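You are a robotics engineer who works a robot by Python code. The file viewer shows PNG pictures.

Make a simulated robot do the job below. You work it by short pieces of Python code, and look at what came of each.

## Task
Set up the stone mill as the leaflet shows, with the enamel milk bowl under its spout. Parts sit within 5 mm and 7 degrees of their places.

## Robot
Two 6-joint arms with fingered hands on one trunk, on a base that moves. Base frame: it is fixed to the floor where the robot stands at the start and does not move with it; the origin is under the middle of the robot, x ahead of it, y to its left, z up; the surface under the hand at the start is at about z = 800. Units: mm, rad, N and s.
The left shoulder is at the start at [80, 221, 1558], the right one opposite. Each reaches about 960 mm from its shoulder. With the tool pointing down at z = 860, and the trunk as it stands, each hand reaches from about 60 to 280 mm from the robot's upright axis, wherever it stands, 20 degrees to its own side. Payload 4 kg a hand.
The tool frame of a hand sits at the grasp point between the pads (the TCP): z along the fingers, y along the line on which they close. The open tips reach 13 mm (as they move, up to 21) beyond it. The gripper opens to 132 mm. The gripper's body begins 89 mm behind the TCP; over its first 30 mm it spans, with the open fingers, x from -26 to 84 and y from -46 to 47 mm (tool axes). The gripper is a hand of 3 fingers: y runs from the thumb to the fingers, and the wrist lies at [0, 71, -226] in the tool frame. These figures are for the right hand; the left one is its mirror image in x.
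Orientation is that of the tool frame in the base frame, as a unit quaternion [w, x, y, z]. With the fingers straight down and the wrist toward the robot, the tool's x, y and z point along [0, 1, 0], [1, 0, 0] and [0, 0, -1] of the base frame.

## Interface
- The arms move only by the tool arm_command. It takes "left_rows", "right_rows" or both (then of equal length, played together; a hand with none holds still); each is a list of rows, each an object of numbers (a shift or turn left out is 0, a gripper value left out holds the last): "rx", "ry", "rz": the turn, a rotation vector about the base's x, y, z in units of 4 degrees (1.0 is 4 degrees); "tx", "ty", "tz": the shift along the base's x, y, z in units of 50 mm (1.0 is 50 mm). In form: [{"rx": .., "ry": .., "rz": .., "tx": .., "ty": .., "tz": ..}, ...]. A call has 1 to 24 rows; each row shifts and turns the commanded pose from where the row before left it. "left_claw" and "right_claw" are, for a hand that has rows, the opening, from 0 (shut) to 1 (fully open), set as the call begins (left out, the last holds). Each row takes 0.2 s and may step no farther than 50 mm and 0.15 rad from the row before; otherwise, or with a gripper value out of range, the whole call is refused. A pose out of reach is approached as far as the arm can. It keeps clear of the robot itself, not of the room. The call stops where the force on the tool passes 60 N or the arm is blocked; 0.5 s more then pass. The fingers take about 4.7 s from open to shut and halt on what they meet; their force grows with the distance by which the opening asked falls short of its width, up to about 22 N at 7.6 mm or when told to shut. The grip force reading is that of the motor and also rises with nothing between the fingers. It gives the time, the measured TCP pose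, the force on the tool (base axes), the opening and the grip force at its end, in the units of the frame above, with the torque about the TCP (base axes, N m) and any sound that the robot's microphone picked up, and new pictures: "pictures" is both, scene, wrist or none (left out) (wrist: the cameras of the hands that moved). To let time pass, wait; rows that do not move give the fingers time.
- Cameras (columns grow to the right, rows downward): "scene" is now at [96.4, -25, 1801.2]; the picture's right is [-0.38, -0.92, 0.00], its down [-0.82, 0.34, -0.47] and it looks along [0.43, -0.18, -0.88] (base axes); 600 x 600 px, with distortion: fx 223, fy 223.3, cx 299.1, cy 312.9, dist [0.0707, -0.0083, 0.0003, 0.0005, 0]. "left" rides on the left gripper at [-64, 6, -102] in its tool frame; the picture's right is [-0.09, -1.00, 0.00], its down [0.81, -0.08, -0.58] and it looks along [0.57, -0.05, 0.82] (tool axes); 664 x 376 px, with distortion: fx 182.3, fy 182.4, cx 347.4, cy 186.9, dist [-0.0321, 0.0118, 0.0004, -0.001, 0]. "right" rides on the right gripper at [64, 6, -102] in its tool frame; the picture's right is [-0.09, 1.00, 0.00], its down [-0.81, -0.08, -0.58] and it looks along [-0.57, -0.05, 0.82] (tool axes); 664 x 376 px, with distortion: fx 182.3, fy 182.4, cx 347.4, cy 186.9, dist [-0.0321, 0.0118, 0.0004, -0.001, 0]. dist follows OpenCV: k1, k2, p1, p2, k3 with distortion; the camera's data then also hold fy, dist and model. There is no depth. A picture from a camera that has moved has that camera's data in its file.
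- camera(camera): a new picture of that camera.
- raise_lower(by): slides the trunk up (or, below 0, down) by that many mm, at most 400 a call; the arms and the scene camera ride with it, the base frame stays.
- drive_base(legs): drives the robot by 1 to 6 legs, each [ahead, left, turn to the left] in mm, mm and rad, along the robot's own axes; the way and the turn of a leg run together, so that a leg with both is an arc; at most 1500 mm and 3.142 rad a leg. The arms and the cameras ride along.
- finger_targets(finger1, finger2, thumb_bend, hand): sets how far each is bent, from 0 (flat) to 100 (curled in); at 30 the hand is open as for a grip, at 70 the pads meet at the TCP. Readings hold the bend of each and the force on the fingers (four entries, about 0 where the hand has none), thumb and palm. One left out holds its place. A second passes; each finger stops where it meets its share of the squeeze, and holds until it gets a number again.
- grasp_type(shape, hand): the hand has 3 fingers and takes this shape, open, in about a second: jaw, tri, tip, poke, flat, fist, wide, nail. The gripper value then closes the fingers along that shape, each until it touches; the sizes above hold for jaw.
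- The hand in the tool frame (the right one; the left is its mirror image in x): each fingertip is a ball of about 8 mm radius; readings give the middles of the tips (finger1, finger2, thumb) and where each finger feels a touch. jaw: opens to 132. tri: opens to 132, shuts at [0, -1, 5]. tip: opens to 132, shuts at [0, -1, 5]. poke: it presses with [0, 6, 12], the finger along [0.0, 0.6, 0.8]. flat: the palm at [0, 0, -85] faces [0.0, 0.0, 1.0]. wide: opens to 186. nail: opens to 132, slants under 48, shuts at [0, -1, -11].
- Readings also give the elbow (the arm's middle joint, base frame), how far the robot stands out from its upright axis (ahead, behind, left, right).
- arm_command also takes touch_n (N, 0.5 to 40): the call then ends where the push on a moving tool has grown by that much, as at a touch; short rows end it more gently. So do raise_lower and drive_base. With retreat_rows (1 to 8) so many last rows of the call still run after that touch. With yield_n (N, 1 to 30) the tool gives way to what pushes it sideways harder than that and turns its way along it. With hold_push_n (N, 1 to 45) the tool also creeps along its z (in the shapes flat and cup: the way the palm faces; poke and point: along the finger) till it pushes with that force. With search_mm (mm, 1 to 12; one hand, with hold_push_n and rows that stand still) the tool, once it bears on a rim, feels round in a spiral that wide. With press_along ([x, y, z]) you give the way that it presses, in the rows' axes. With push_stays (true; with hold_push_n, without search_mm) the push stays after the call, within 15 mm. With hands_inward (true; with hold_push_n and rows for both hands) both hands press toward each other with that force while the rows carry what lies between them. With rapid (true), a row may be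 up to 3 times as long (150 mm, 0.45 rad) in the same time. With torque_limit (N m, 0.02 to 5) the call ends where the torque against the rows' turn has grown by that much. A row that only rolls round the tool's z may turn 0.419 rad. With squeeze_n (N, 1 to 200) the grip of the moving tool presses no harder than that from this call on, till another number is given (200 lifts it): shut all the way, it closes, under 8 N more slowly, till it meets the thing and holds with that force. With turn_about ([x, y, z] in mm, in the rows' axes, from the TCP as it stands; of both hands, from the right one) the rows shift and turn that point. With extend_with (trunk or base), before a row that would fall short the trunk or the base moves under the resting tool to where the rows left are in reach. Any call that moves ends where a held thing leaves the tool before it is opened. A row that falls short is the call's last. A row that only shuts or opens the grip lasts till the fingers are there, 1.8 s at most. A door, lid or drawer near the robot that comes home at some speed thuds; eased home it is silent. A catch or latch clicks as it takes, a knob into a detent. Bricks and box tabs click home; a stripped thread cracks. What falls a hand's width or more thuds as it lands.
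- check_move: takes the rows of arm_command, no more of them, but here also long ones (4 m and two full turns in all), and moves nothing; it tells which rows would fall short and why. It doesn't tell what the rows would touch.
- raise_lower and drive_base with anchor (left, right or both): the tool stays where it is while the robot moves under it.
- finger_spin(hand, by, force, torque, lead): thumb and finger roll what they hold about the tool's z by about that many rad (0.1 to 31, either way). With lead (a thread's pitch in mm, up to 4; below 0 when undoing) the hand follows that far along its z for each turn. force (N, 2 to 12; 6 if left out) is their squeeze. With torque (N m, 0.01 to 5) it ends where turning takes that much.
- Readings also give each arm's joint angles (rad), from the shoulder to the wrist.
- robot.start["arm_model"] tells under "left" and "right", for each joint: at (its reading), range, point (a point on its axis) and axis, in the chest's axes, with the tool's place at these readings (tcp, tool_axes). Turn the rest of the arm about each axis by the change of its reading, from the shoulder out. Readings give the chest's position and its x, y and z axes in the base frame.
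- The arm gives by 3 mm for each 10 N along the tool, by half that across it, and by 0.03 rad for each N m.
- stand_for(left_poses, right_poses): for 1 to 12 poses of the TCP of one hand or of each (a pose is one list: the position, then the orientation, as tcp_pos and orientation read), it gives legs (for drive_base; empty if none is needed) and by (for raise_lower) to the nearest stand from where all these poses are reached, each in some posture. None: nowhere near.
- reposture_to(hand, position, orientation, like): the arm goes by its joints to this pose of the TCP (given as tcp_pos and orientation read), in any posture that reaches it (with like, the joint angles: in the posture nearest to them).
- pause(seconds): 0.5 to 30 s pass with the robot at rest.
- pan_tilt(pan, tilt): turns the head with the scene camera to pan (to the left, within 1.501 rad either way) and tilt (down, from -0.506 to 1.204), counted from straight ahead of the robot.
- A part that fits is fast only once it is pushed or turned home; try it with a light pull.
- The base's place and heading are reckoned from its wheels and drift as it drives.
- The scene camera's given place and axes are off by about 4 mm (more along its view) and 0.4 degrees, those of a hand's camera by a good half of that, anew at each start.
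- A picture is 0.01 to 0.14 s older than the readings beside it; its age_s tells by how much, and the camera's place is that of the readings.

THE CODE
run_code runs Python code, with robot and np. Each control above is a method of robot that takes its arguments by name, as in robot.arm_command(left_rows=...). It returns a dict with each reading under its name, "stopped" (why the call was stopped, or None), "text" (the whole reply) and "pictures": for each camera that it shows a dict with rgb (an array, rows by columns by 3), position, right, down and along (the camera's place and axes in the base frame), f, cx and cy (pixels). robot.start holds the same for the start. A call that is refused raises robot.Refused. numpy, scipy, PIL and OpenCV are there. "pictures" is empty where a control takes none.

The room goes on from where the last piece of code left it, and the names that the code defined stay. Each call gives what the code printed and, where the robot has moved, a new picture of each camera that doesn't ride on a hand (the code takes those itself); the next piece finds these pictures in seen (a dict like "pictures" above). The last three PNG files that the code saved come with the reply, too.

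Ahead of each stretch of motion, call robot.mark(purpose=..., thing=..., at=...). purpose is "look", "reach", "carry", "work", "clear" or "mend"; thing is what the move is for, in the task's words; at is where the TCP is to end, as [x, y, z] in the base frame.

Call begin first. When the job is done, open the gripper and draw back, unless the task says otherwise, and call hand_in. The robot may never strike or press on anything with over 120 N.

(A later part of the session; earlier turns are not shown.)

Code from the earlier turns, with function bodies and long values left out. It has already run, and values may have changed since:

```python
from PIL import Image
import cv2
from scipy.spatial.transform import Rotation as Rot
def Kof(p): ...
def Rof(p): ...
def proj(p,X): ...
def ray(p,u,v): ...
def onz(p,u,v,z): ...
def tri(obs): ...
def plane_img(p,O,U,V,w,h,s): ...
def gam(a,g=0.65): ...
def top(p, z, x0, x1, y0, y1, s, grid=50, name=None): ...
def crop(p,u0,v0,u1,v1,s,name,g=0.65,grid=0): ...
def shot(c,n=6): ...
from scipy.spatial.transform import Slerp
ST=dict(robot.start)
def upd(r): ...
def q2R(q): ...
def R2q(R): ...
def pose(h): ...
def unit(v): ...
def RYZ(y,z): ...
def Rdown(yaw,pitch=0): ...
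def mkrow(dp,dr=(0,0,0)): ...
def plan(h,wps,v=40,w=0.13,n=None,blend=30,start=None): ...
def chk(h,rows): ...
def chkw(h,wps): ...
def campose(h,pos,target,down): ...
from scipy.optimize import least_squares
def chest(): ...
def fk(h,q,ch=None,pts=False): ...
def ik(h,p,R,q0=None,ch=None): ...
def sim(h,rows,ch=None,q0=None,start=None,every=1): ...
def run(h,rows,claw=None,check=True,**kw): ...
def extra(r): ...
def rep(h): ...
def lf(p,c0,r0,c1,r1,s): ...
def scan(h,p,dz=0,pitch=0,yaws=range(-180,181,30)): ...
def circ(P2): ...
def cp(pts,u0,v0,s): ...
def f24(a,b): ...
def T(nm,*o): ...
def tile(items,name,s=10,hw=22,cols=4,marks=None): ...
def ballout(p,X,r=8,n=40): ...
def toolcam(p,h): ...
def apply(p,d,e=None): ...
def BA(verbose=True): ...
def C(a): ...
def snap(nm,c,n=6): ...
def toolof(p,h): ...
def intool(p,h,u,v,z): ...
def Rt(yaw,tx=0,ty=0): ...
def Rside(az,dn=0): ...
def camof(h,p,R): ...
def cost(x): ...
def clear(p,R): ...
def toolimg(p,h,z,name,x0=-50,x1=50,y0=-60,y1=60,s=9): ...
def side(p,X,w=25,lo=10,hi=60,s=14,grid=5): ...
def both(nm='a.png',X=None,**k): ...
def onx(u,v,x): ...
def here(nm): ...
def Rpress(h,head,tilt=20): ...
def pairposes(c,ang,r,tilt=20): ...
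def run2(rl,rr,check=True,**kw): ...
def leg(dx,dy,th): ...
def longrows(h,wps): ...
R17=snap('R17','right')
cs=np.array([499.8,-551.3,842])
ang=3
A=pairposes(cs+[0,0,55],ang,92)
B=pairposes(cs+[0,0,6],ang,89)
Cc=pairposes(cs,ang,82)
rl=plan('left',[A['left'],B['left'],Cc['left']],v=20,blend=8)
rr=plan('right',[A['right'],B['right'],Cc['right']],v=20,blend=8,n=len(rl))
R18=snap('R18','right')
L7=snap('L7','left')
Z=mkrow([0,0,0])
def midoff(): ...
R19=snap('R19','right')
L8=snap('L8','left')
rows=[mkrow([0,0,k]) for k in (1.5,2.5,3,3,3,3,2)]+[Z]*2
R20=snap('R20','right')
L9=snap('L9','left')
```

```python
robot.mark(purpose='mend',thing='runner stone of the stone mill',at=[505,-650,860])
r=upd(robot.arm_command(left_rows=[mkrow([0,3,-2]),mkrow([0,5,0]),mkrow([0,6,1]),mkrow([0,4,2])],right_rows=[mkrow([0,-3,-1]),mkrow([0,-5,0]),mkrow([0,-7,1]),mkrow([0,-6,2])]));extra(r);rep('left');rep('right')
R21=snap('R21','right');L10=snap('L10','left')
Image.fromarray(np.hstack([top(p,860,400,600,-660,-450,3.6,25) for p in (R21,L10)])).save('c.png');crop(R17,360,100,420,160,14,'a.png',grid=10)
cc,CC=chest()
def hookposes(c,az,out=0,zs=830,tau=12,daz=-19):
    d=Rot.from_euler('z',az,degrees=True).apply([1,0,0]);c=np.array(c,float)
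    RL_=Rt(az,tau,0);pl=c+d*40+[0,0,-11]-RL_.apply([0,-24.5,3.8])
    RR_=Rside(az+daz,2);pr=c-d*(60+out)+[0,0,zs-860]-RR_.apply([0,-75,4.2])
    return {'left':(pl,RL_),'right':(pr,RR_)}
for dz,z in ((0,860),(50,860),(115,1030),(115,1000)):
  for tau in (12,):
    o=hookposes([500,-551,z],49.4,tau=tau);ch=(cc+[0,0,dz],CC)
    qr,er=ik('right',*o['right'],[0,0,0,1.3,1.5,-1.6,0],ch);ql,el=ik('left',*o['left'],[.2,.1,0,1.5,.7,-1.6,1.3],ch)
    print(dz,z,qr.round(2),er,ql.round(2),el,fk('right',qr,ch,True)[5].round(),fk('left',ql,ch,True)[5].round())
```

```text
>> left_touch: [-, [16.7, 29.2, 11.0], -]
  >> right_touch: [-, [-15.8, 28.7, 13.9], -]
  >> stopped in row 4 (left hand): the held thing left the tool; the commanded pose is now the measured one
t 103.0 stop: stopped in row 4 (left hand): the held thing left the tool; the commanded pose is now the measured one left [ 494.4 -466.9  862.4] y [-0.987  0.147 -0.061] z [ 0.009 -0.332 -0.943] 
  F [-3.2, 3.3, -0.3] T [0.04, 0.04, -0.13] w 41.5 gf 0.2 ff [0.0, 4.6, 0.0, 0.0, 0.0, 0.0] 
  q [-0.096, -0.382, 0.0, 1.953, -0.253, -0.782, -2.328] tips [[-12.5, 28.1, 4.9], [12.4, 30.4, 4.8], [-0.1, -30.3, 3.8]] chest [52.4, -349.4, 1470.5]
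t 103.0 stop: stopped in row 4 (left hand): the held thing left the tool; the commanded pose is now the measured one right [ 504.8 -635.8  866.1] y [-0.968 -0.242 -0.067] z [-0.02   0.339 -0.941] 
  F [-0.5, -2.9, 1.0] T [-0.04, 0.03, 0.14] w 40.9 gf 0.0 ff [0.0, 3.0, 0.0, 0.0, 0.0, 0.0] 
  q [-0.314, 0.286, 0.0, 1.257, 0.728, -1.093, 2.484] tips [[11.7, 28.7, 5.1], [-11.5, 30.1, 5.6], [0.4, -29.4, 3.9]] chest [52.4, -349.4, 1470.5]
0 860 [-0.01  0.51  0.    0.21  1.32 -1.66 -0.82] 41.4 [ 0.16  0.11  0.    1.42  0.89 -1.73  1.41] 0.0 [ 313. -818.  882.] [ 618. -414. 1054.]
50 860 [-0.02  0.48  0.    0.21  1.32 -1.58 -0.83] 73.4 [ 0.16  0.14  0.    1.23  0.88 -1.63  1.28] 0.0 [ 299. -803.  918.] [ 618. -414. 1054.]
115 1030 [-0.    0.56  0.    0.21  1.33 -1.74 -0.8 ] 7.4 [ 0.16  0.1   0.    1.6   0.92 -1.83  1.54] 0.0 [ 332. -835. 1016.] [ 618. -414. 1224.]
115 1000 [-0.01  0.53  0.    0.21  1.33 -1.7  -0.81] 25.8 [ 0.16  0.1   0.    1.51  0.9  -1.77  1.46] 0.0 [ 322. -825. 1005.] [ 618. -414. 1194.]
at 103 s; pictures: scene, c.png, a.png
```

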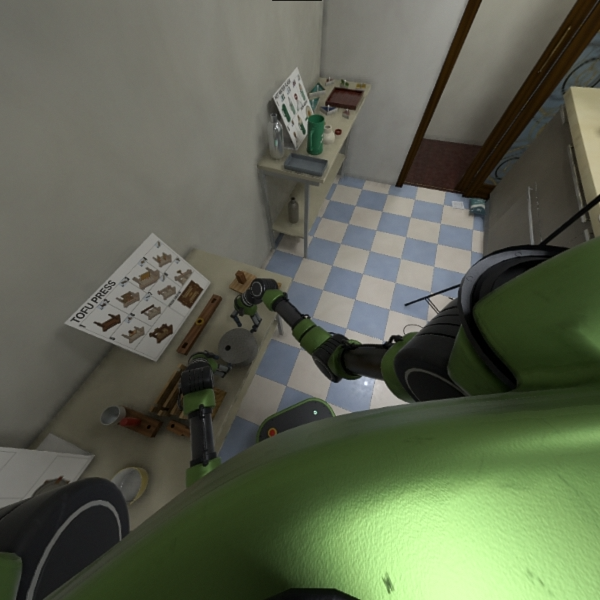

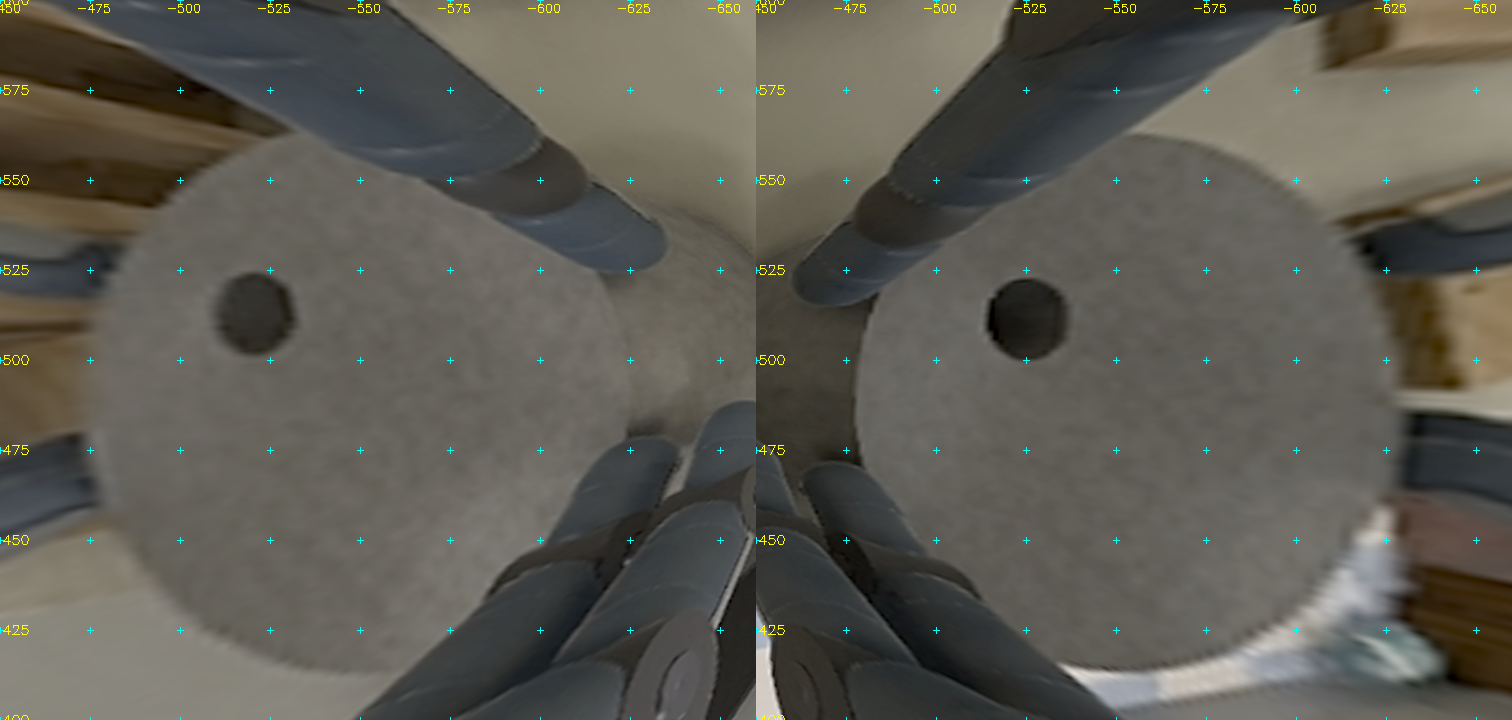

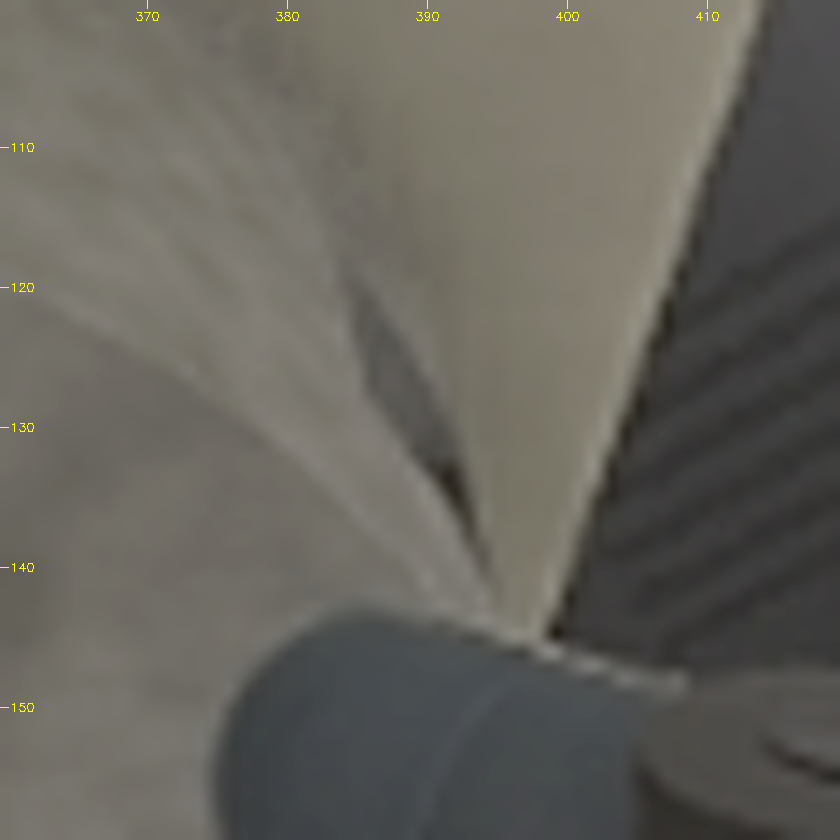

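```python
def oncyl(p,u,v,c,r=75):
    d=ray(p,u,v);o=p['position'][:2]-np.array(c)[:2];a=d[:2]@d[:2];b=o@d[:2];t=(-b-np.sqrt(max(0,b*b-a*(o@o-r*r))))/a;X=p['position']+t*d
    return round(np.degrees(np.arctan2(X[1]-c[1],X[0]-c[0])),1),round(X[2],1)
print([oncyl(R17,u,v,(501,-549.5)) for u,v in [(384,117.5),(385.5,127),(393.5,138)]])
cs=np.array([488.8,-551.7,860]);AZ=50
for dz in (-60,-75,-90):
    o=hookposes(cs,AZ);ch=(cc+[0,0,dz],CC)
    qr,er=ik('right',*o['right'],[0,0,0,1.3,1.5,-1.6,0],ch);ql,el=ik('left',*o['left'],[.2,.1,0,1.5,.7,-1.6,1.3],ch)
    print(dz,qr.round(2),er,ql.round(2),el, ik('right',*hookposes(cs,AZ,out=40)['right'],qr,ch),ik('left',o['left'][0]+[0,0,35],o['left'][1],ql,ch))
o=hookposes(cs,AZ,out=45)
pr,Rr=o['right'][0]+[0,0,75+22],o['right'][1];pl,Rl=o['left'][0]+[0,0,75+35],o['left'][1]
qr,er=ik('right',pr,Rr,qr);ql,el=ik('left',pl,Rl,ql);print(qr,er,ql,el)
for h,q,st in (('right',qr,[500,-680,950]),('left',ql,[495,-450,975])):
    qa,e=ik(h,np.array(st,float),pose(h)[1]);print(h,qa,e)
    for t in np.linspace(0,1,9):
        p,M=fk(h,qa+(q-qa)*t);s=1 if h=='right' else -1
        print(p.round(),M[:,2].round(2),'cam',(p+M@[s*84,6,-110]).round(),'tips',(p+M@[0,-83,12]).round(),(p+M@[-s*20,83,12]).round())
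```

```text
[(np.float64(-122.9), np.float64(823.5)), (np.float64(-121.8), np.float64(842.4)), (np.float64(-133.9), np.float64(840.2))]
-60 [ 0.01  0.55  0.    0.21  1.31 -1.77 -0.81] 1.9 [ 0.15  0.07  0.    1.65  0.92 -1.82  1.57] 0.0 (array([ 0.103,  0.554,  0.   ,  0.211,  1.243, -1.832, -0.829]), 2.0) (array([ 0.15 ,  0.08 ,  0.   ,  1.74 ,  0.945, -1.882,  1.651]), 0.0)
-75 [ 0.01  0.41  0.    0.53  1.35 -1.82 -0.63] 0.0 [ 0.15  0.07  0.    1.69  0.93 -1.85  1.6 ] 0.0 (array([ 0.103,  0.415,  0.   ,  0.531,  1.295, -1.89 , -0.651]), 0.0) (array([ 0.15 ,  0.087,  0.   ,  1.776,  0.957, -1.907,  1.688]), 0.0)
-90 [ 0.01  0.35  0.    0.7   1.38 -1.84 -0.53] 0.0 [ 0.15  0.08  0.    1.73  0.94 -1.87  1.64] 0.0 (array([ 0.103,  0.35 ,  0.   ,  0.694,  1.328, -1.915, -0.55 ]), 0.0) (array([ 0.15 ,  0.095,  0.   ,  1.811,  0.97 , -1.931,  1.726]), 0.0)
[ 0.114  0.329  0.     0.752  1.335 -1.934 -0.514] 0.0 [ 0.15   0.087  0.     1.776  0.957 -1.907  1.688] 0.0
right [-0.229  0.328  0.     1.436  0.702 -1.32   2.573] 0.0
[ 500. -680.  950.] [-0.02  0.34 -0.94] cam [ 517. -795. 1025.] tips [ 580. -656.  944.] [ 414. -678.  940.]
[ 483. -703.  917.] [-0.02  0.24 -0.97] cam [ 524. -802. 1005.] tips [ 554. -658.  914.] [ 402. -726.  901.]
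[ 474. -720.  889.] [ 0.05  0.18 -0.98] cam [ 528. -800.  989.] tips [ 530. -657.  891.] [ 405. -765.  865.]
[ 472. -727.  868.] [ 0.17  0.18 -0.97] cam [ 525. -790.  980.] tips [ 510. -652.  876.] [ 422. -788.  835.]
[ 475. -725.  856.] [ 0.34  0.23 -0.91] cam [ 514. -776.  979.] tips [ 492. -644.  870.] [ 447. -796.  815.]
[ 478. -717.  856.] [ 0.52  0.32 -0.79] cam [ 493. -764.  985.] tips [ 476. -635.  872.] [ 475. -790.  810.]
[ 478. -707.  869.] [ 0.68  0.41 -0.6 ] cam [ 460. -757.  997.] tips [ 460. -627.  883.] [ 499. -778.  824.]
[ 472. -700.  893.] [ 0.8   0.49 -0.34] cam [ 418. -756. 1008.] tips [ 443. -621.  902.] [ 513. -767.  858.]
[ 456. -699.  927.] [ 0.86  0.51 -0.03] cam [ 368. -759. 1015.] tips [ 424. -621.  927.] [ 509. -764.  907.]
left [-0.042 -0.385  0.     2.283 -0.156 -1.096 -2.475] 0.0
[ 495. -450.  975.] [ 0.01 -0.33 -0.94] cam [ 501. -334. 1051.] tips [ 577. -466.  969.] [ 410. -460.  965.]
[ 484. -508.  986.] [-0.11 -0.65 -0.75] cam [ 464. -376. 1021.] tips [ 561. -501.  952.] [ 412. -545. 1013.]
[ 500. -551. 1008.] [-0.05 -0.86 -0.51] cam [ 437. -428. 1023.] tips [ 552. -531.  946.] [ 461. -598. 1069.]
[ 533. -573. 1024.] [ 0.15 -0.93 -0.35] cam [ 434. -480. 1049.] tips [ 550. -553.  944.] [ 540. -613. 1100.]
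[ 570. -576. 1021.] [ 0.37 -0.86 -0.34] cam [ 459. -520. 1081.] tips [ 547. -567.  940.] [ 620. -595. 1089.]
[ 594. -564. 1000.] [ 0.49 -0.71 -0.5 ] cam [ 503. -545. 1103.] tips [ 540. -574.  937.] [ 670. -558. 1041.]
[ 594. -546.  973.] [ 0.45 -0.52 -0.73] cam [ 553. -554. 1105.] tips [ 525. -576.  936.] [ 673. -512.  981.]
[ 570. -524.  954.] [ 0.22 -0.33 -0.92] cam [ 593. -549. 1089.] tips [ 503. -573.  943.] [ 633. -468.  936.]
[ 530. -502.  958.] [-0.13 -0.16 -0.98] cam [ 613. -534. 1064.] tips [ 477. -566.  963.] [ 566. -429.  929.]
at 103 s; pictures: none, as the robot has not moved
```

```python
robot.mark(purpose='reach',thing='runner stone of the stone mill',at=hookposes(cs,AZ,zs=833)['right'][0].tolist())
p,R=pose('right');pL_,RL_=pose('left');sl=Slerp([0,1],Rot.concatenate([R,Rr]))
rr=plan('right',[(p+[0,-14,10],None),([500,-680,920],sl(.05)),(pr,Rr)],v=25,w=.125,blend=10);print(len(rr));sim('right',rr,every=4)
rl=plan('left',[(pL_+[0,14,12],None),([495,-450,975],None)],v=22,blend=8);rl+=[Z]*(len(rr)-len(rl))
run2(rl,rr,right_claw=1.0,left_claw=0.25)
r=upd(robot.reposture_to(hand='left',position=pl.tolist(),orientation=R2q(Rl),like=ql.tolist()));extra(r);rep('left')
assert np.linalg.norm(pose('left')[0]-pl)<8
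r=upd(robot.raise_lower(by=-75));extra(r)
R22=snap('R22','right');L11=snap('L11','left')
crop(R22,0,0,664,376,2,'a.png');crop(L11,0,0,664,376,2,'b.png')
top(L11,860,400,600,-660,-450,4.5,25,'c.png');print(here('R22')[0],here('L11')[0])
```

```text
23
0 [ 505. -645.  873.] [-0.3   0.31  0.    1.24  0.73 -1.11  2.48] 0.0
4 [ 496. -682.  921.] [-0.21  0.21  0.    1.48  0.85 -1.2   2.21] 0.0
8 [ 487. -685.  922.] [-0.14  0.07  0.    1.56  1.13 -1.19  1.6 ] 0.0
12 [ 478. -689.  924.] [-0.05  0.02  0.    1.49  1.39 -1.34  0.96] 0.0
16 [ 469. -693.  925.] [ 0.05  0.08  0.    1.27  1.5  -1.62  0.36] 0.0
20 [ 460. -697.  927.] [ 0.1   0.24  0.    0.92  1.41 -1.87 -0.27] 0.0
22 [ 456. -699.  927.] [ 0.11  0.33  0.    0.75  1.33 -1.93 -0.51] 0.0
t 108.8 stop: None left [ 497.7 -452.8  974.5] y [-0.988  0.14  -0.064] z [ 0.013 -0.336 -0.942] 
  F [0.6, 0.9, -0.3] T [-0.03, 0.01, 0.0] w 32.6 gf 0.0 ff [0.0, 0.0, 0.1, 0.1, 0.0, 0.0] 
  q [-0.044, -0.393, 0.0, 2.292, -0.161, -1.089, -2.466] tips [[-12.1, 24.8, 5.1], [12.3, 23.9, 4.9], [-0.4, -24.7, 4.3]] chest [52.6, -350.2, 1469.4]
t 108.8 stop: None right [ 456.9 -699.5  926.5] y [ 0.519 -0.855  0.003] z [ 0.854  0.519 -0.037] 
  F [-0.8, 0.0, -0.4] T [-0.03, -0.03, 0.0] w 131.8 gf 0.0 ff [0.0, 0.0, 0.0, 0.0, 0.0, 0.0] 
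  q [0.117, 0.311, 0.0, 0.791, 1.335, -1.943, -0.501] tips [[12.2, 73.9, 5.0], [-12.2, 74.1, 4.9], [-0.1, -75.2, 4.5]] chest [52.6, -350.2, 1469.4]
t 113.9 stop: None left [ 531.  -502.6  956.2] y [ 0.629  0.75  -0.203] z [-0.131 -0.156 -0.979] 
  F [-0.9, -0.2, -0.4] T [0.03, 0.0, 0.0] w 32.9 gf 0.0 ff [0.0, 0.0, 0.1, 0.0, 0.1, 0.0] 
  q [0.148, 0.075, 0.0, 1.799, 0.956, -1.909, 1.695] tips [[-12.1, 24.8, 5.1], [12.3, 23.9, 4.9], [-0.4, -24.7, 4.3]] chest [54.4, -349.7, 1469.0]
[ 458.673 -699.462  852.052] [ 529.931 -503.983  882.103]
at 115 s; pictures: scene, a.png, b.png, c.png
```

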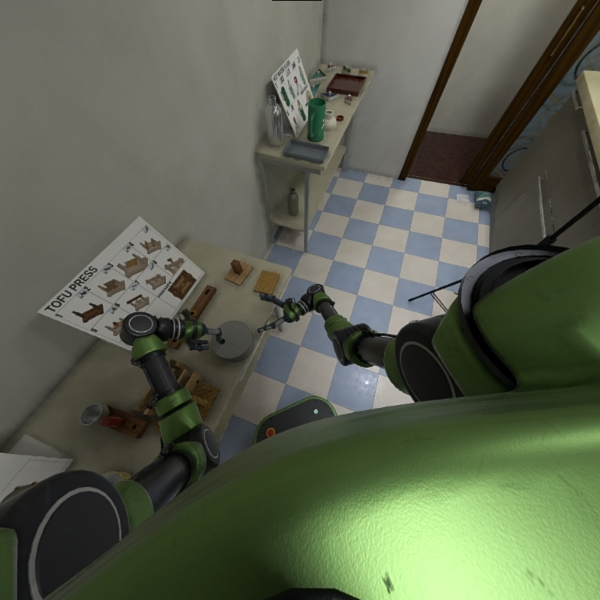

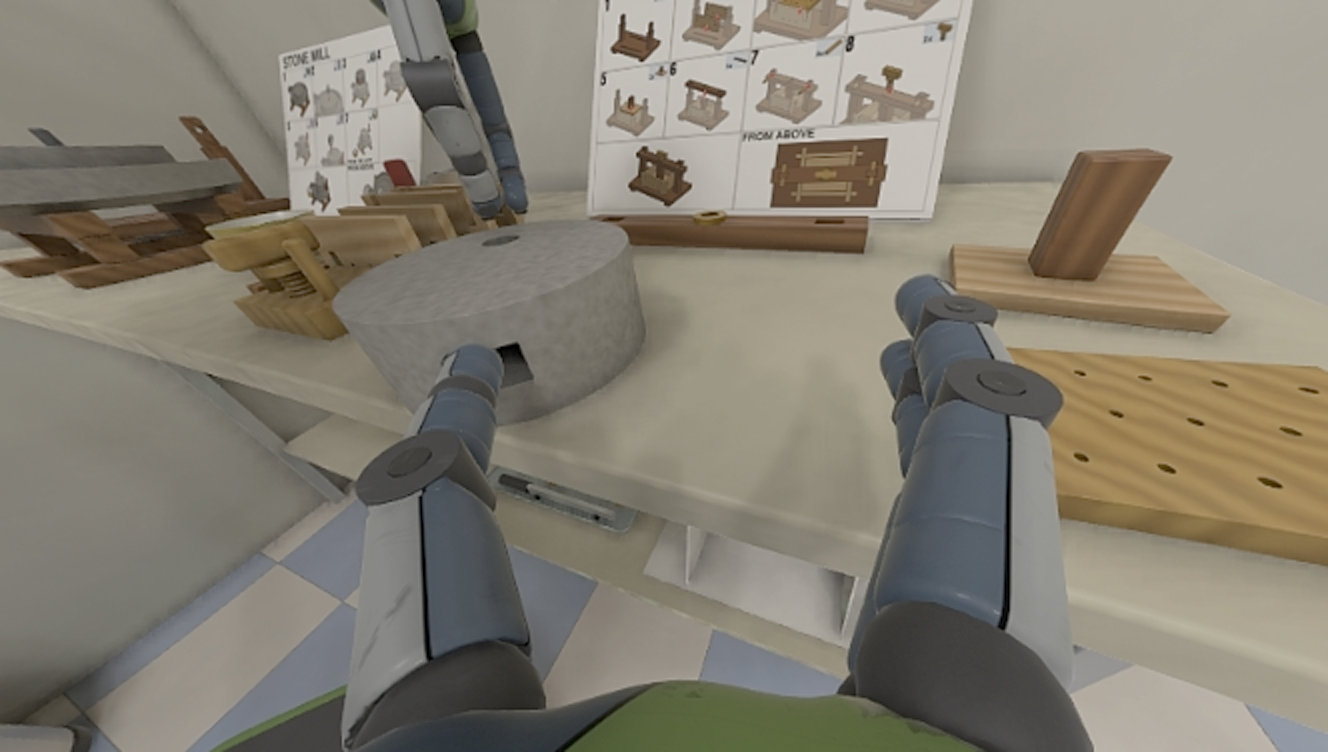

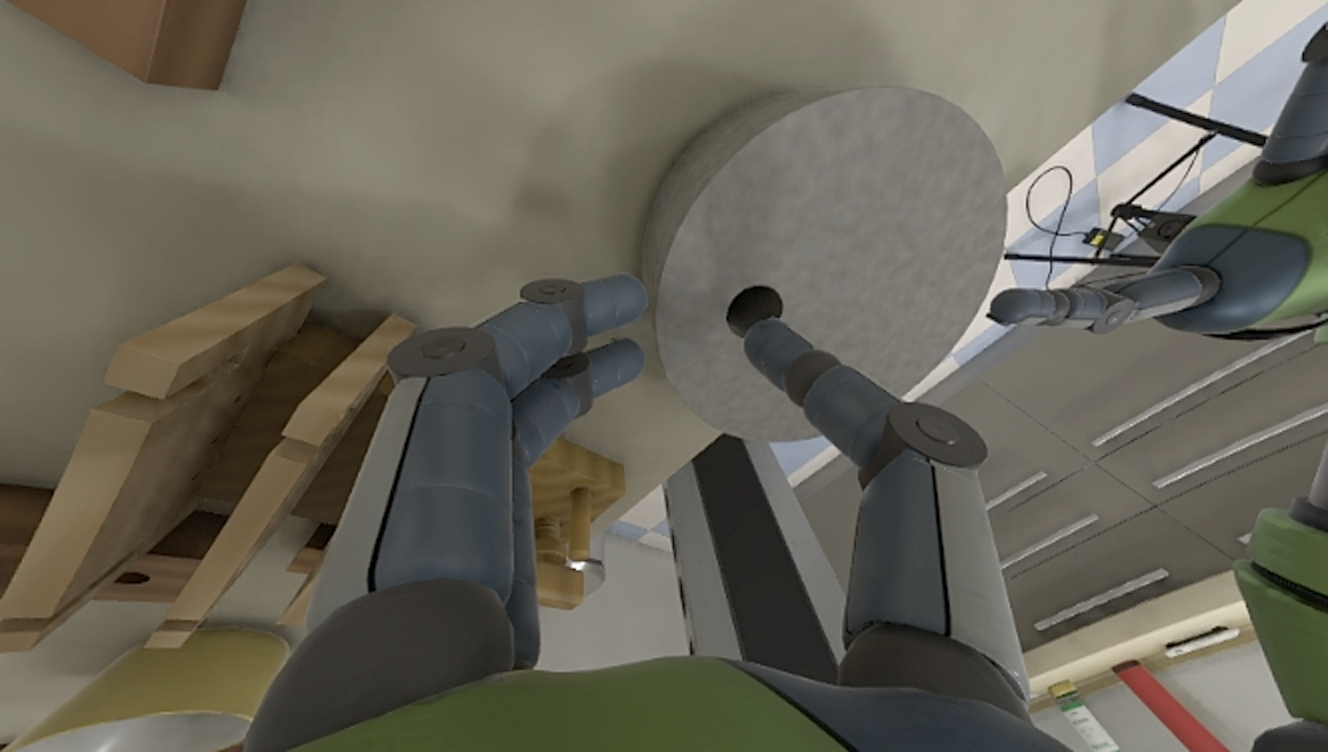

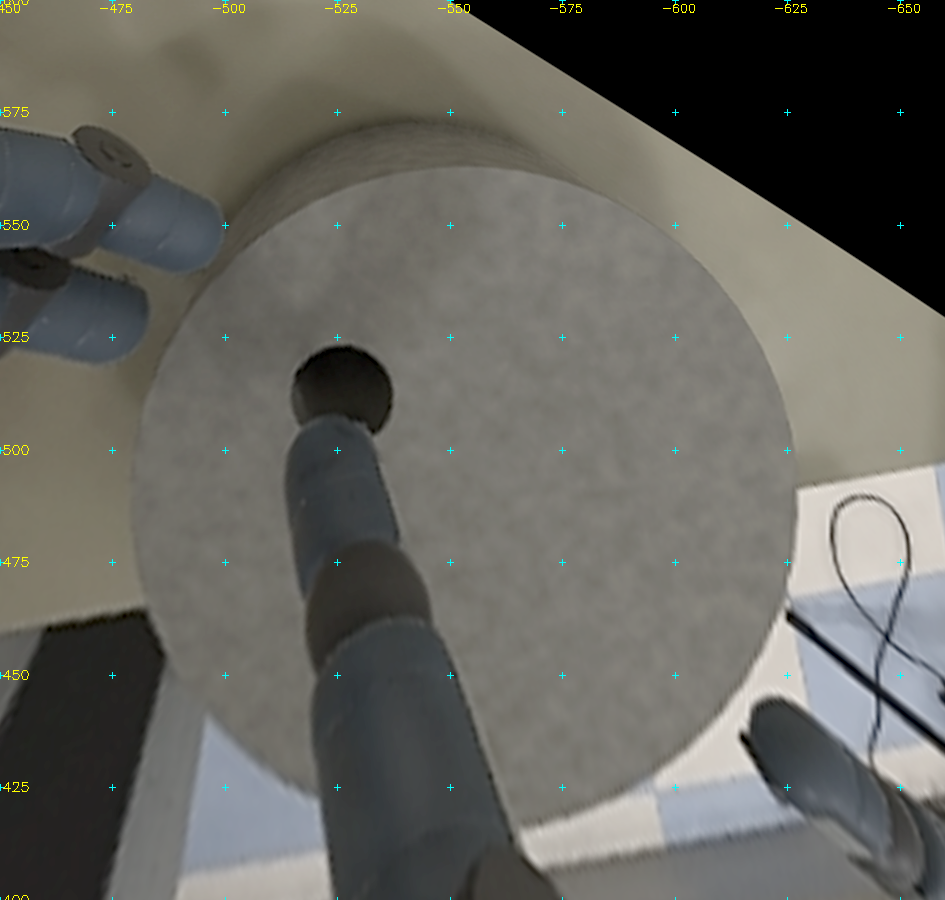

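```python
def f2(a,b): return ((a+.5)/2-.5,(b+.5)/2-.5)
def fitz(p,pts,r=75,z0=860):
    s=least_squares(lambda x:[np.linalg.norm(onz(p,u,v,x[2])[:2]-x[:2])-r for u,v in pts],np.r_[np.mean([onz(p,u,v,z0)[:2] for u,v in pts],0),z0]);return s.x,np.abs(s.fun).max()
ptsR=[f2(*q) for q in [(333,303),(360,274),(420,249),(500,229),(560,221),(610,223),(629,240),(610,268),(560,294),(500,311),(420,323),(360,321)]]
cR,e=fitz(R22,ptsR);print(cR,e,onz(R22,*f2(500,241),cR[2]))
print([oncyl(R22,*f2(a,b),cR) for a,b in [(518,341),(535,378),(503,389),(496,347),(560,409)]])
crop(R22,215,150,295,220,14,'a.png',grid=10)
ptsL=[tuple(proj(L11,[600-b/4.5,-450-a/4.5,860])) for a,b in [(465,166),(797,497),(132,497),(700,263),(230,262),(230,734),(700,733)]]
cL,e=fitz(L11,ptsL);hL=onz(L11,*proj(L11,[600-396/4.5,-450-342/4.5,860]),cL[2]);print(cL,e,hL,np.degrees(np.arctan2(*(hL-cL)[1::-1])),np.linalg.norm(hL-cL))
```

```text
[ 486.766 -558.525  861.253] 3.20784623918442 [ 510.001 -528.23   861.253]
[(np.float64(-122.5), np.float64(846.5)), (np.float64(-122.3), np.float64(826.9)), (np.float64(-133.1), np.float64(825.9)), (np.float64(-129.2), np.float64(846.4)), (np.float64(-118.7), np.float64(805.7))]
[ 487.74  -553.677  858.18 ] 0.08922162874610251 [ 510.779 -526.049  858.18 ] 50.1748508749087 35.973623390616275
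at 115 s; pictures: a.png
```

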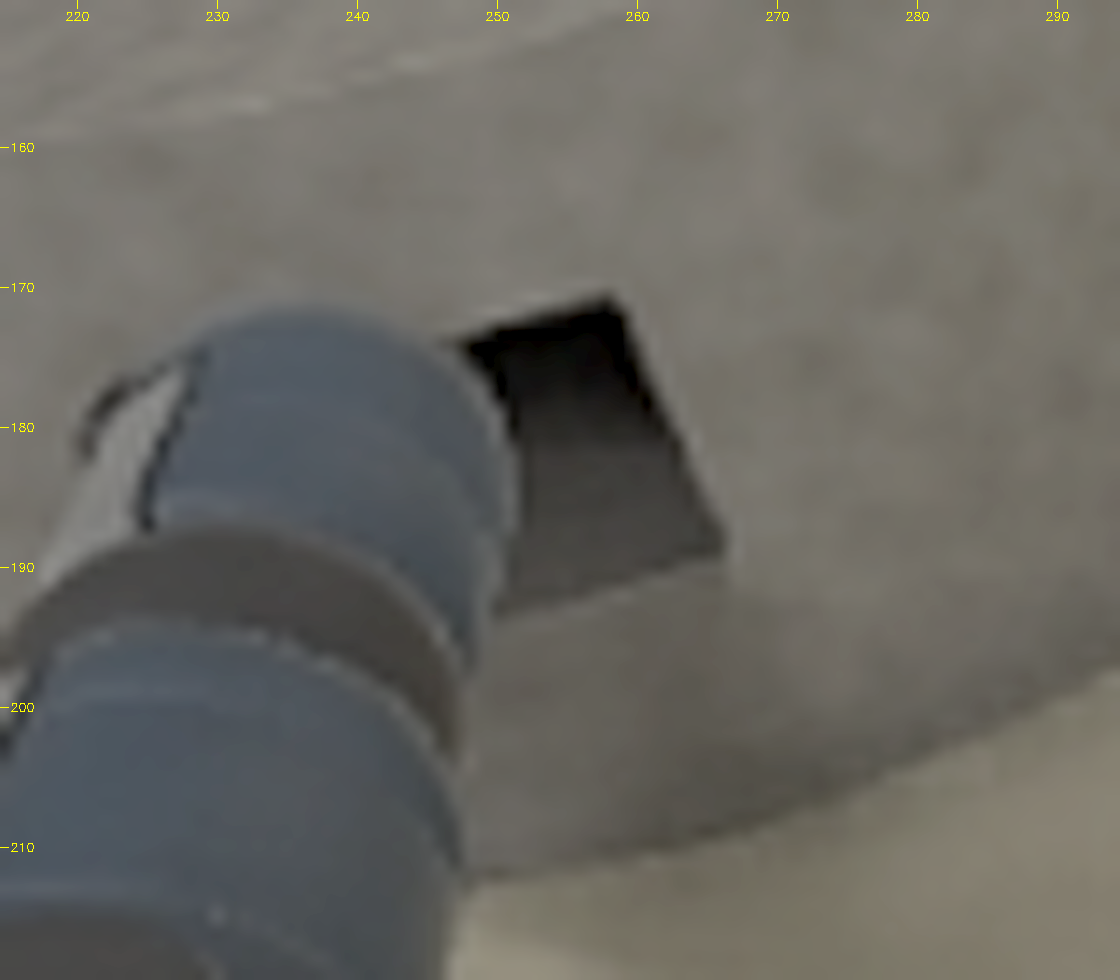

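```python
def ring(c,r,z,a0=0,a1=360,n=72):
    t=np.radians(np.linspace(a0,a1,n));return np.c_[c[0]+r*np.cos(t),c[1]+r*np.sin(t),np.full(n,z)]
def over(p,X,u0,v0,u1,v1,s,name,col=(0,255,0)):
    a=p['rgb'][v0:v1,u0:u1].astype(float);a=np.clip((a-a.min())/(a.max()-a.min())*255,0,255).astype(np.uint8)
    im=gam(cv2.resize(a,None,fx=s,fy=s,interpolation=cv2.INTER_CUBIC),.8).copy()
    for u,v in proj(p,X): cv2.circle(im,(int((u-u0+.5)*s),int((v-v0+.5)*s)),1,col,-1)
    if name: Image.fromarray(im).save(name)
    return im
bot=[(249,212.3),(260,210.5),(272,207.5),(283,203),(293,198)];topn=[(218,159),(232,156.8),(245,154),(256,151)]
s=least_squares(lambda x:[np.linalg.norm(onz(R22,u,v,x[2]-58)[:2]-x[:2])-75 for u,v in bot]+[np.linalg.norm(onz(R22,u,v,x[2])[:2]-x[:2])-75 for u,v in topn+[ptsR[0],ptsR[6]]]+[.3*(np.linalg.norm(onz(R22,u,v,x[2])[:2]-x[:2])-75) for u,v in ptsR[1:6]],[488,-552,859]);cR=s.x;print(cR,s.fun)
print([oncyl(R22,u,v,cR) for u,v in [(258.7,170.4),(266.8,188.7)]])
X=np.vstack([ring(cR,75,cR[2]),ring(cR,75,cR[2]-58,-200,-40,40),ring(cR+36*np.array([np.cos(np.radians(50.2)),np.sin(np.radians(50.2)),0]),11.3,cR[2],n=16)])
over(R22,X,150,95,340,225,8,'a.png');
```

```text
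[ 488.776 -555.182  861.148] [-0.233  0.371  1.121  0.681  0.392 -0.92  -0.581 -0.465 -0.698 -0.593
 -0.827  0.406 -0.24  -1.455 -0.994 -0.255]
[(np.float64(-122.8), np.float64(844.5)), (np.float64(-122.8), np.float64(824.7))]
at 115 s; pictures: a.png
```

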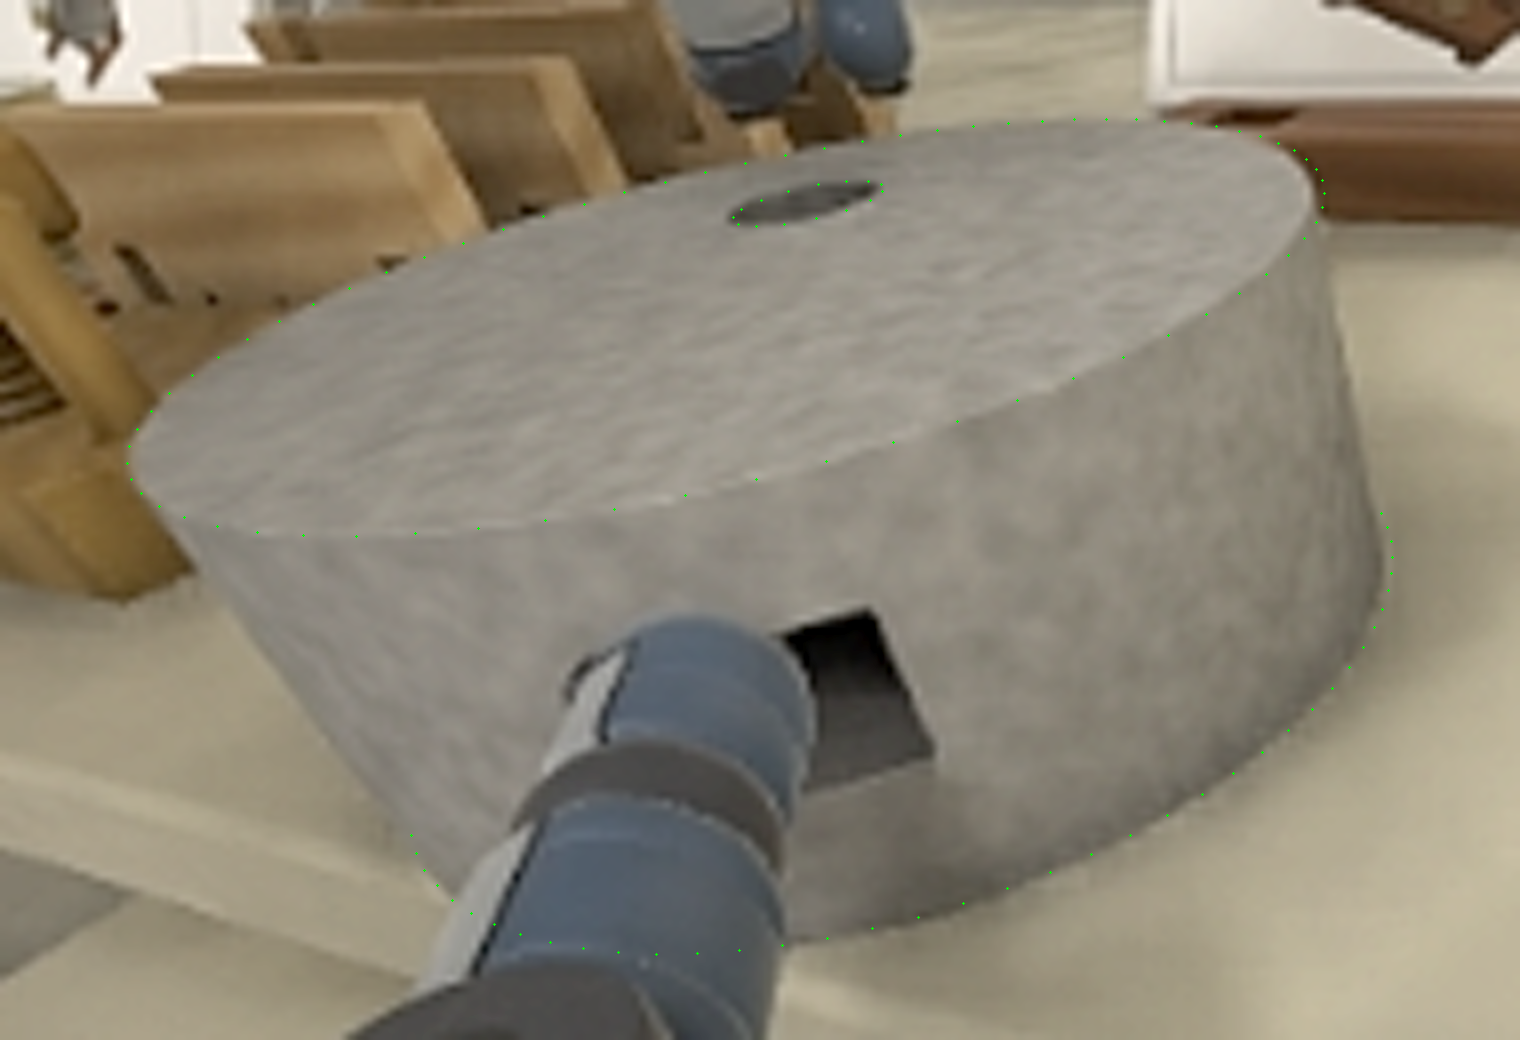

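```python
dv=Rot.from_euler('z',50,degrees=True).apply([1,0,0])
Rr=Rside(33,2);Rl=Rt(50.2,12,0)
pr=cR-dv*85+[0,0,-26.5]-Rr.apply([0,-75,4.4])
pl0=hL+dv*1+[0,0,8]-Rl.apply([0,-24.6,4]);pl1=hL+dv*3.3+[0,0,-11]-Rl.apply([0,-24.6,4])
rr=plan('right',[(pr-dv*10,Rr),(pr,Rr)],n=8,v=5,blend=3,start=here('R22'));rl=plan('left',[(pl0,Rl),(pl1,Rl)],n=8,v=5,blend=2,start=here('L11'))
run2(rl,rr,touch_n=4)
R23=snap('R23','right');L12=snap('L12','left')
crop(R23,170,110,320,230,8,'a.png',grid=10);crop(L12,280,80,640,260,4,'b.png',grid=10)
top(L12,831.7,380,540,-680,-520,5,20,'c.png');print(here('R23')[0],pr,here('L12')[0],pl1)
```

```text
t 117.8 stop: None left [ 529.5 -502.7  848.1] y [ 0.626  0.75  -0.215] z [-0.141 -0.162 -0.977] 
  F [-0.3, 0.5, 0.0] T [-0.02, 0.02, -0.01] w 32.9 gf 0.0 ff [0.1, 0.0, 0.1, 0.0, 0.0, 0.0] 
  q [0.152, 0.061, 0.0, 1.707, 0.937, -1.852, 1.609] tips [[-12.1, 24.8, 5.1], [12.3, 23.9, 4.9], [-0.4, -24.7, 4.3]] chest [54.4, -350.4, 1394.8]
t 117.8 stop: None right [ 468.8 -685.2  833.7] y [ 0.546 -0.837 -0.003] z [ 0.837  0.546 -0.036] 
  F [1.0, 0.0, 0.1] T [0.01, -0.05, -0.02] w 131.8 gf 0.0 ff [0.0, 0.0, 0.0, 0.0, 0.1, 0.0] 
  q [0.073, 0.408, 0.0, 0.567, 1.3, -1.904, -0.623] tips [[12.2, 73.9, 5.0], [-12.2, 74.1, 4.9], [-0.1, -75.2, 4.5]] chest [54.4, -350.4, 1394.8]
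[ 468.801 -684.061  833.35 ] [ 471.299 -685.591  834.802] [ 528.696 -503.467  846.948] [ 528.836 -504.395  845.978]
at 118 s; pictures: scene, a.png, b.png, c.png
```

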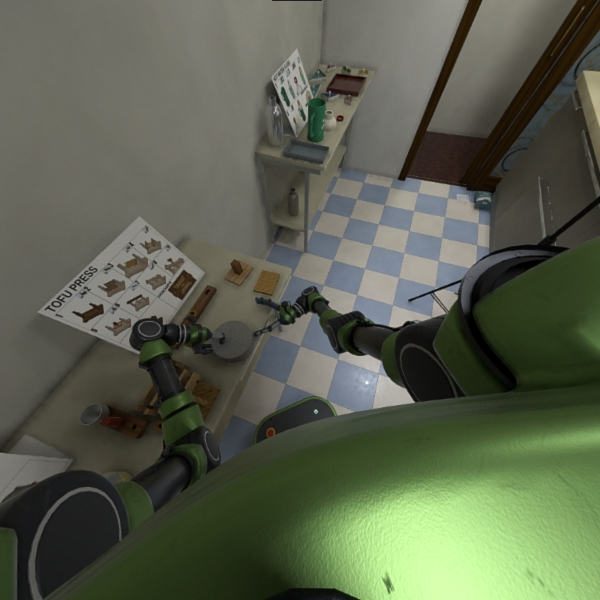

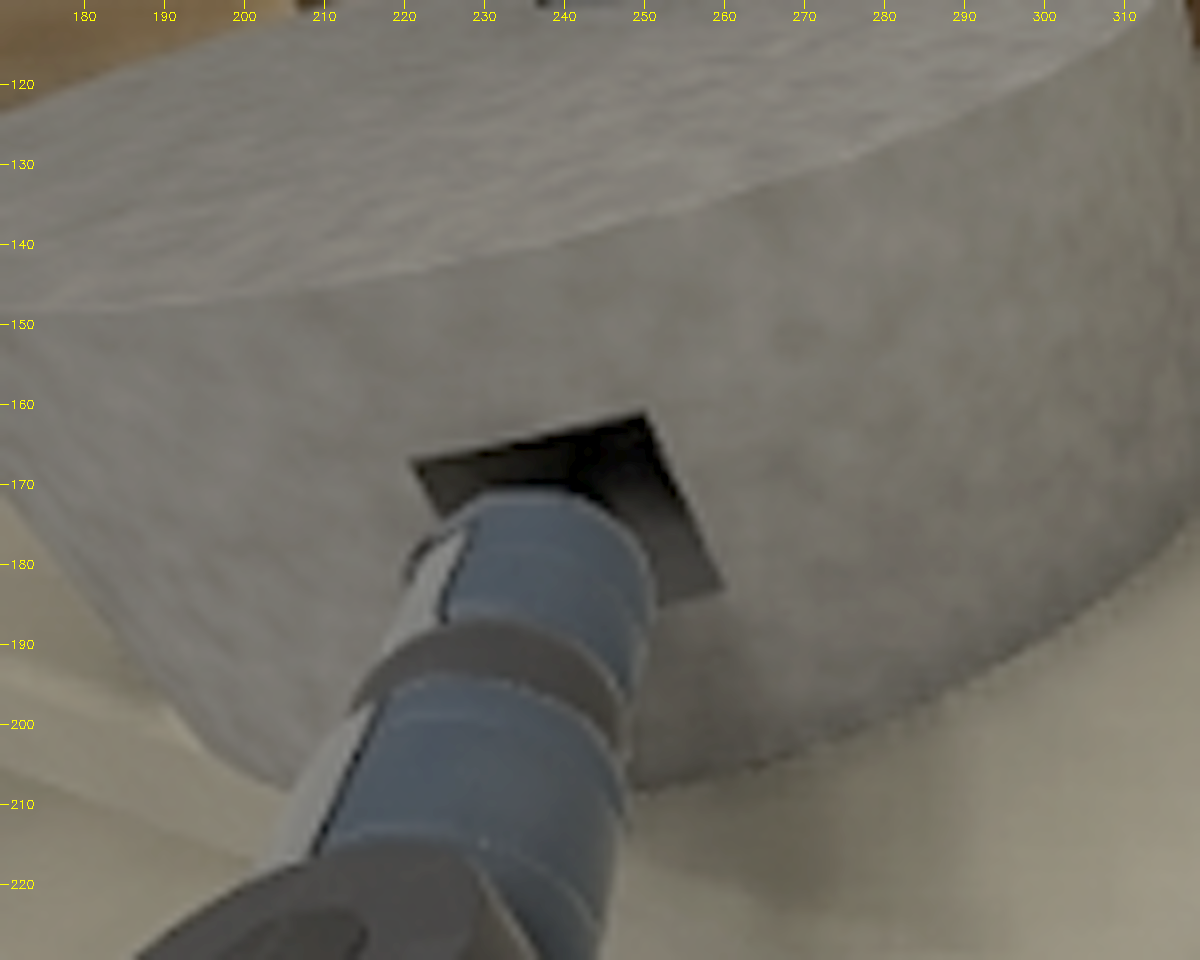

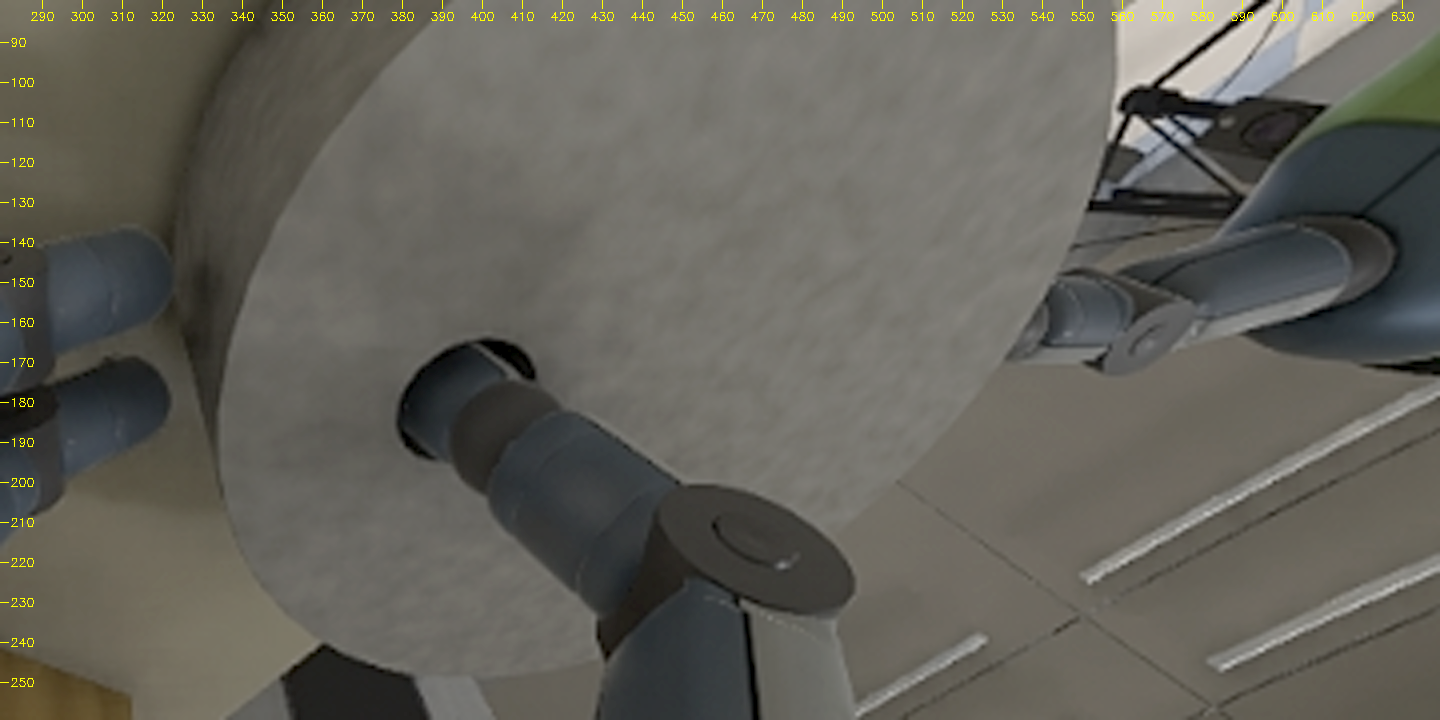

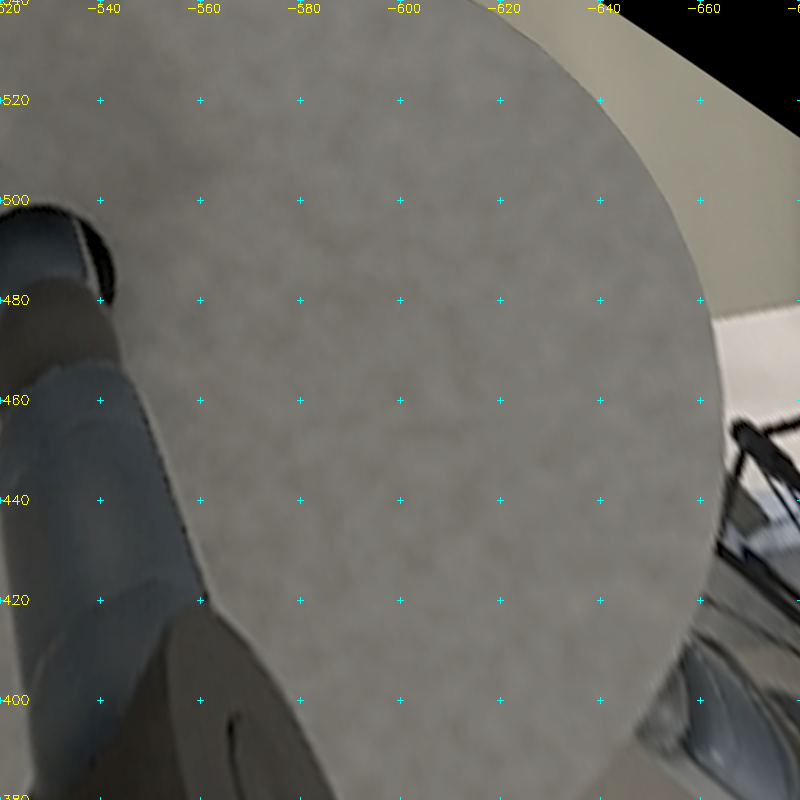

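```python
def sockpts(c,az,w=20,d1=16.6,h=19.8):
    d=Rot.from_euler('z',az,degrees=True).apply([1,0,0]);l=np.cross([0,0,1],d);m=np.array(c)-d*np.sqrt(75**2-w*w/4)
    return np.array([m+l*w/2-[0,0,d1],m-l*w/2-[0,0,d1],m-l*w/2-[0,0,d1+h],m+l*w/2-[0,0,d1+h]])
topn=cp([(20,313),(200,302),(420,268),(560,243),(700,207),(850,160),(1040,80)],170,110,8);bot=cp([(640,790),(760,768),(880,728),(1040,645),(1150,560),(215,748),(270,783)],170,110,8);cor=cp([(409,459),(645,411),(725,590)],170,110,8)
def f(x):
    return np.r_[[np.linalg.norm(onz(R23,u,v,x[2]-x[3])[:2]-x[:2])-75 for u,v in bot],[np.linalg.norm(onz(R23,u,v,x[2])[:2]-x[:2])-75 for u,v in topn],(proj(R23,sockpts(x[:3],x[4],*x[5:8])[:3])-cor).ravel(),(x[3]-58)*2,(x[4]-50.1)*2]
s=least_squares(f,[488,-554,860,58,50,20,16.6,20]);print(s.x,s.fun);c3=s.x
p,R=here('R23');tb=p+R.apply([0,-75,4.4]);sm=sockpts(c3[:3],*c3[4:8]).mean(0);lv=np.cross([0,0,1],dv);print('to mouth: along,left,up',(sm-tb)@dv,(sm-tb)@lv,(sm-tb)[2])
print('thumb j2',onx(229.5,198,0))
```

```text
[ 486.541 -553.576  859.45    58.307   49.778   20.057   16.437   20.296] [-0.548  0.818  1.17   0.375 -0.698 -1.057 -0.711 -0.216 -0.218 -0.462
  0.709  0.557  0.126 -1.259  0.348  0.017 -0.008 -0.215  0.286 -0.131
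  0.613 -0.644]
to mouth: along,left,up 11.049706702480854 0.08075178639299749 -0.4348489390301893
thumb j2 [-72.461 -13.13 ]
at 118 s; pictures: none, as the robot has not moved
```

```python
d=dv*25.5-lv*1.0+[0,0,-.3];ws=np.array([.5,1,1,1,1,1,1,.5]);ws/=ws.sum()
run2([mkrow(-dv*1.5*w) for w in ws],[mkrow(d*w) for w in ws],touch_n=6)
if not ST['stopped']:
    run('left',[Z]*6,claw=0,squeeze_n=200)
R24=snap('R24','right');L13=snap('L13','left')
crop(R24,150,90,330,240,7,'a.png',grid=10);crop(L13,280,80,640,260,4,'b.png',grid=10)
```

```text
>> left_touch: [-, -, [0.3, -40.3, -5.5]]
  >> right_touch: [-, -, [8.1, -72.6, -2.9]]
t 120.1 stop: None left [ 528.  -505.3  846.8] y [ 0.626  0.75  -0.215] z [-0.141 -0.162 -0.977] 
  F [1.2, 2.0, 1.0] T [-0.03, 0.05, -0.01] w 31.4 gf 0.1 ff [0.1, 0.0, 0.0, 0.0, 2.5, 0.0] 
  q [0.147, 0.063, 0.0, 1.703, 0.939, -1.847, 1.611] tips [[-12.1, 24.8, 5.1], [12.3, 23.9, 4.9], [-0.4, -24.7, 4.3]] chest [54.6, -350.0, 1394.8]
t 120.1 stop: None right [ 485.9 -666.4  834.4] y [ 0.548 -0.837  0.002] z [ 0.836  0.547 -0.034] 
  F [-0.7, -1.2, -2.4] T [-0.04, -0.08, 0.07] w 131.0 gf 0.0 ff [0.0, 0.0, 0.0, 0.0, 1.3, 0.0] 
  q [0.016, 0.414, 0.0, 0.562, 1.332, -1.859, -0.616] tips [[12.2, 73.9, 5.0], [-12.2, 74.1, 4.9], [-0.1, -75.2, 4.5]] chest [54.6, -350.0, 1394.8]
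  >> left_mean force: [-0.43, -0.55, -0.02]
  >> left_touch: [[-9.6, 15.4, 6.0], [9.1, 15.1, 4.9], [0.4, -12.3, 2.4]]
  >> right_mean force: [-0.17, 0.04, -1.05]
  >> right_touch: [-, -, [7.4, -72.2, -2.6]]
t 122.0 stop: None left [ 528.2 -505.1  845.1] y [ 0.628  0.75  -0.208] z [-0.136 -0.158 -0.978] 
  F [-0.8, -1.3, 0.1] T [0.13, -0.07, -0.04] w 24.5 gf 22.0 ff [9.7, 10.1, 0.0, 0.0, 21.7, 0.0] 
  q [0.141, 0.061, 0.0, 1.705, 0.932, -1.843, 1.611] tips [[-11.0, 20.5, 5.2], [12.0, 20.3, 4.8], [-0.1, -18.9, 2.9]] chest [54.6, -350.7, 1394.8]
at 122 s; pictures: scene, a.png, b.png
```

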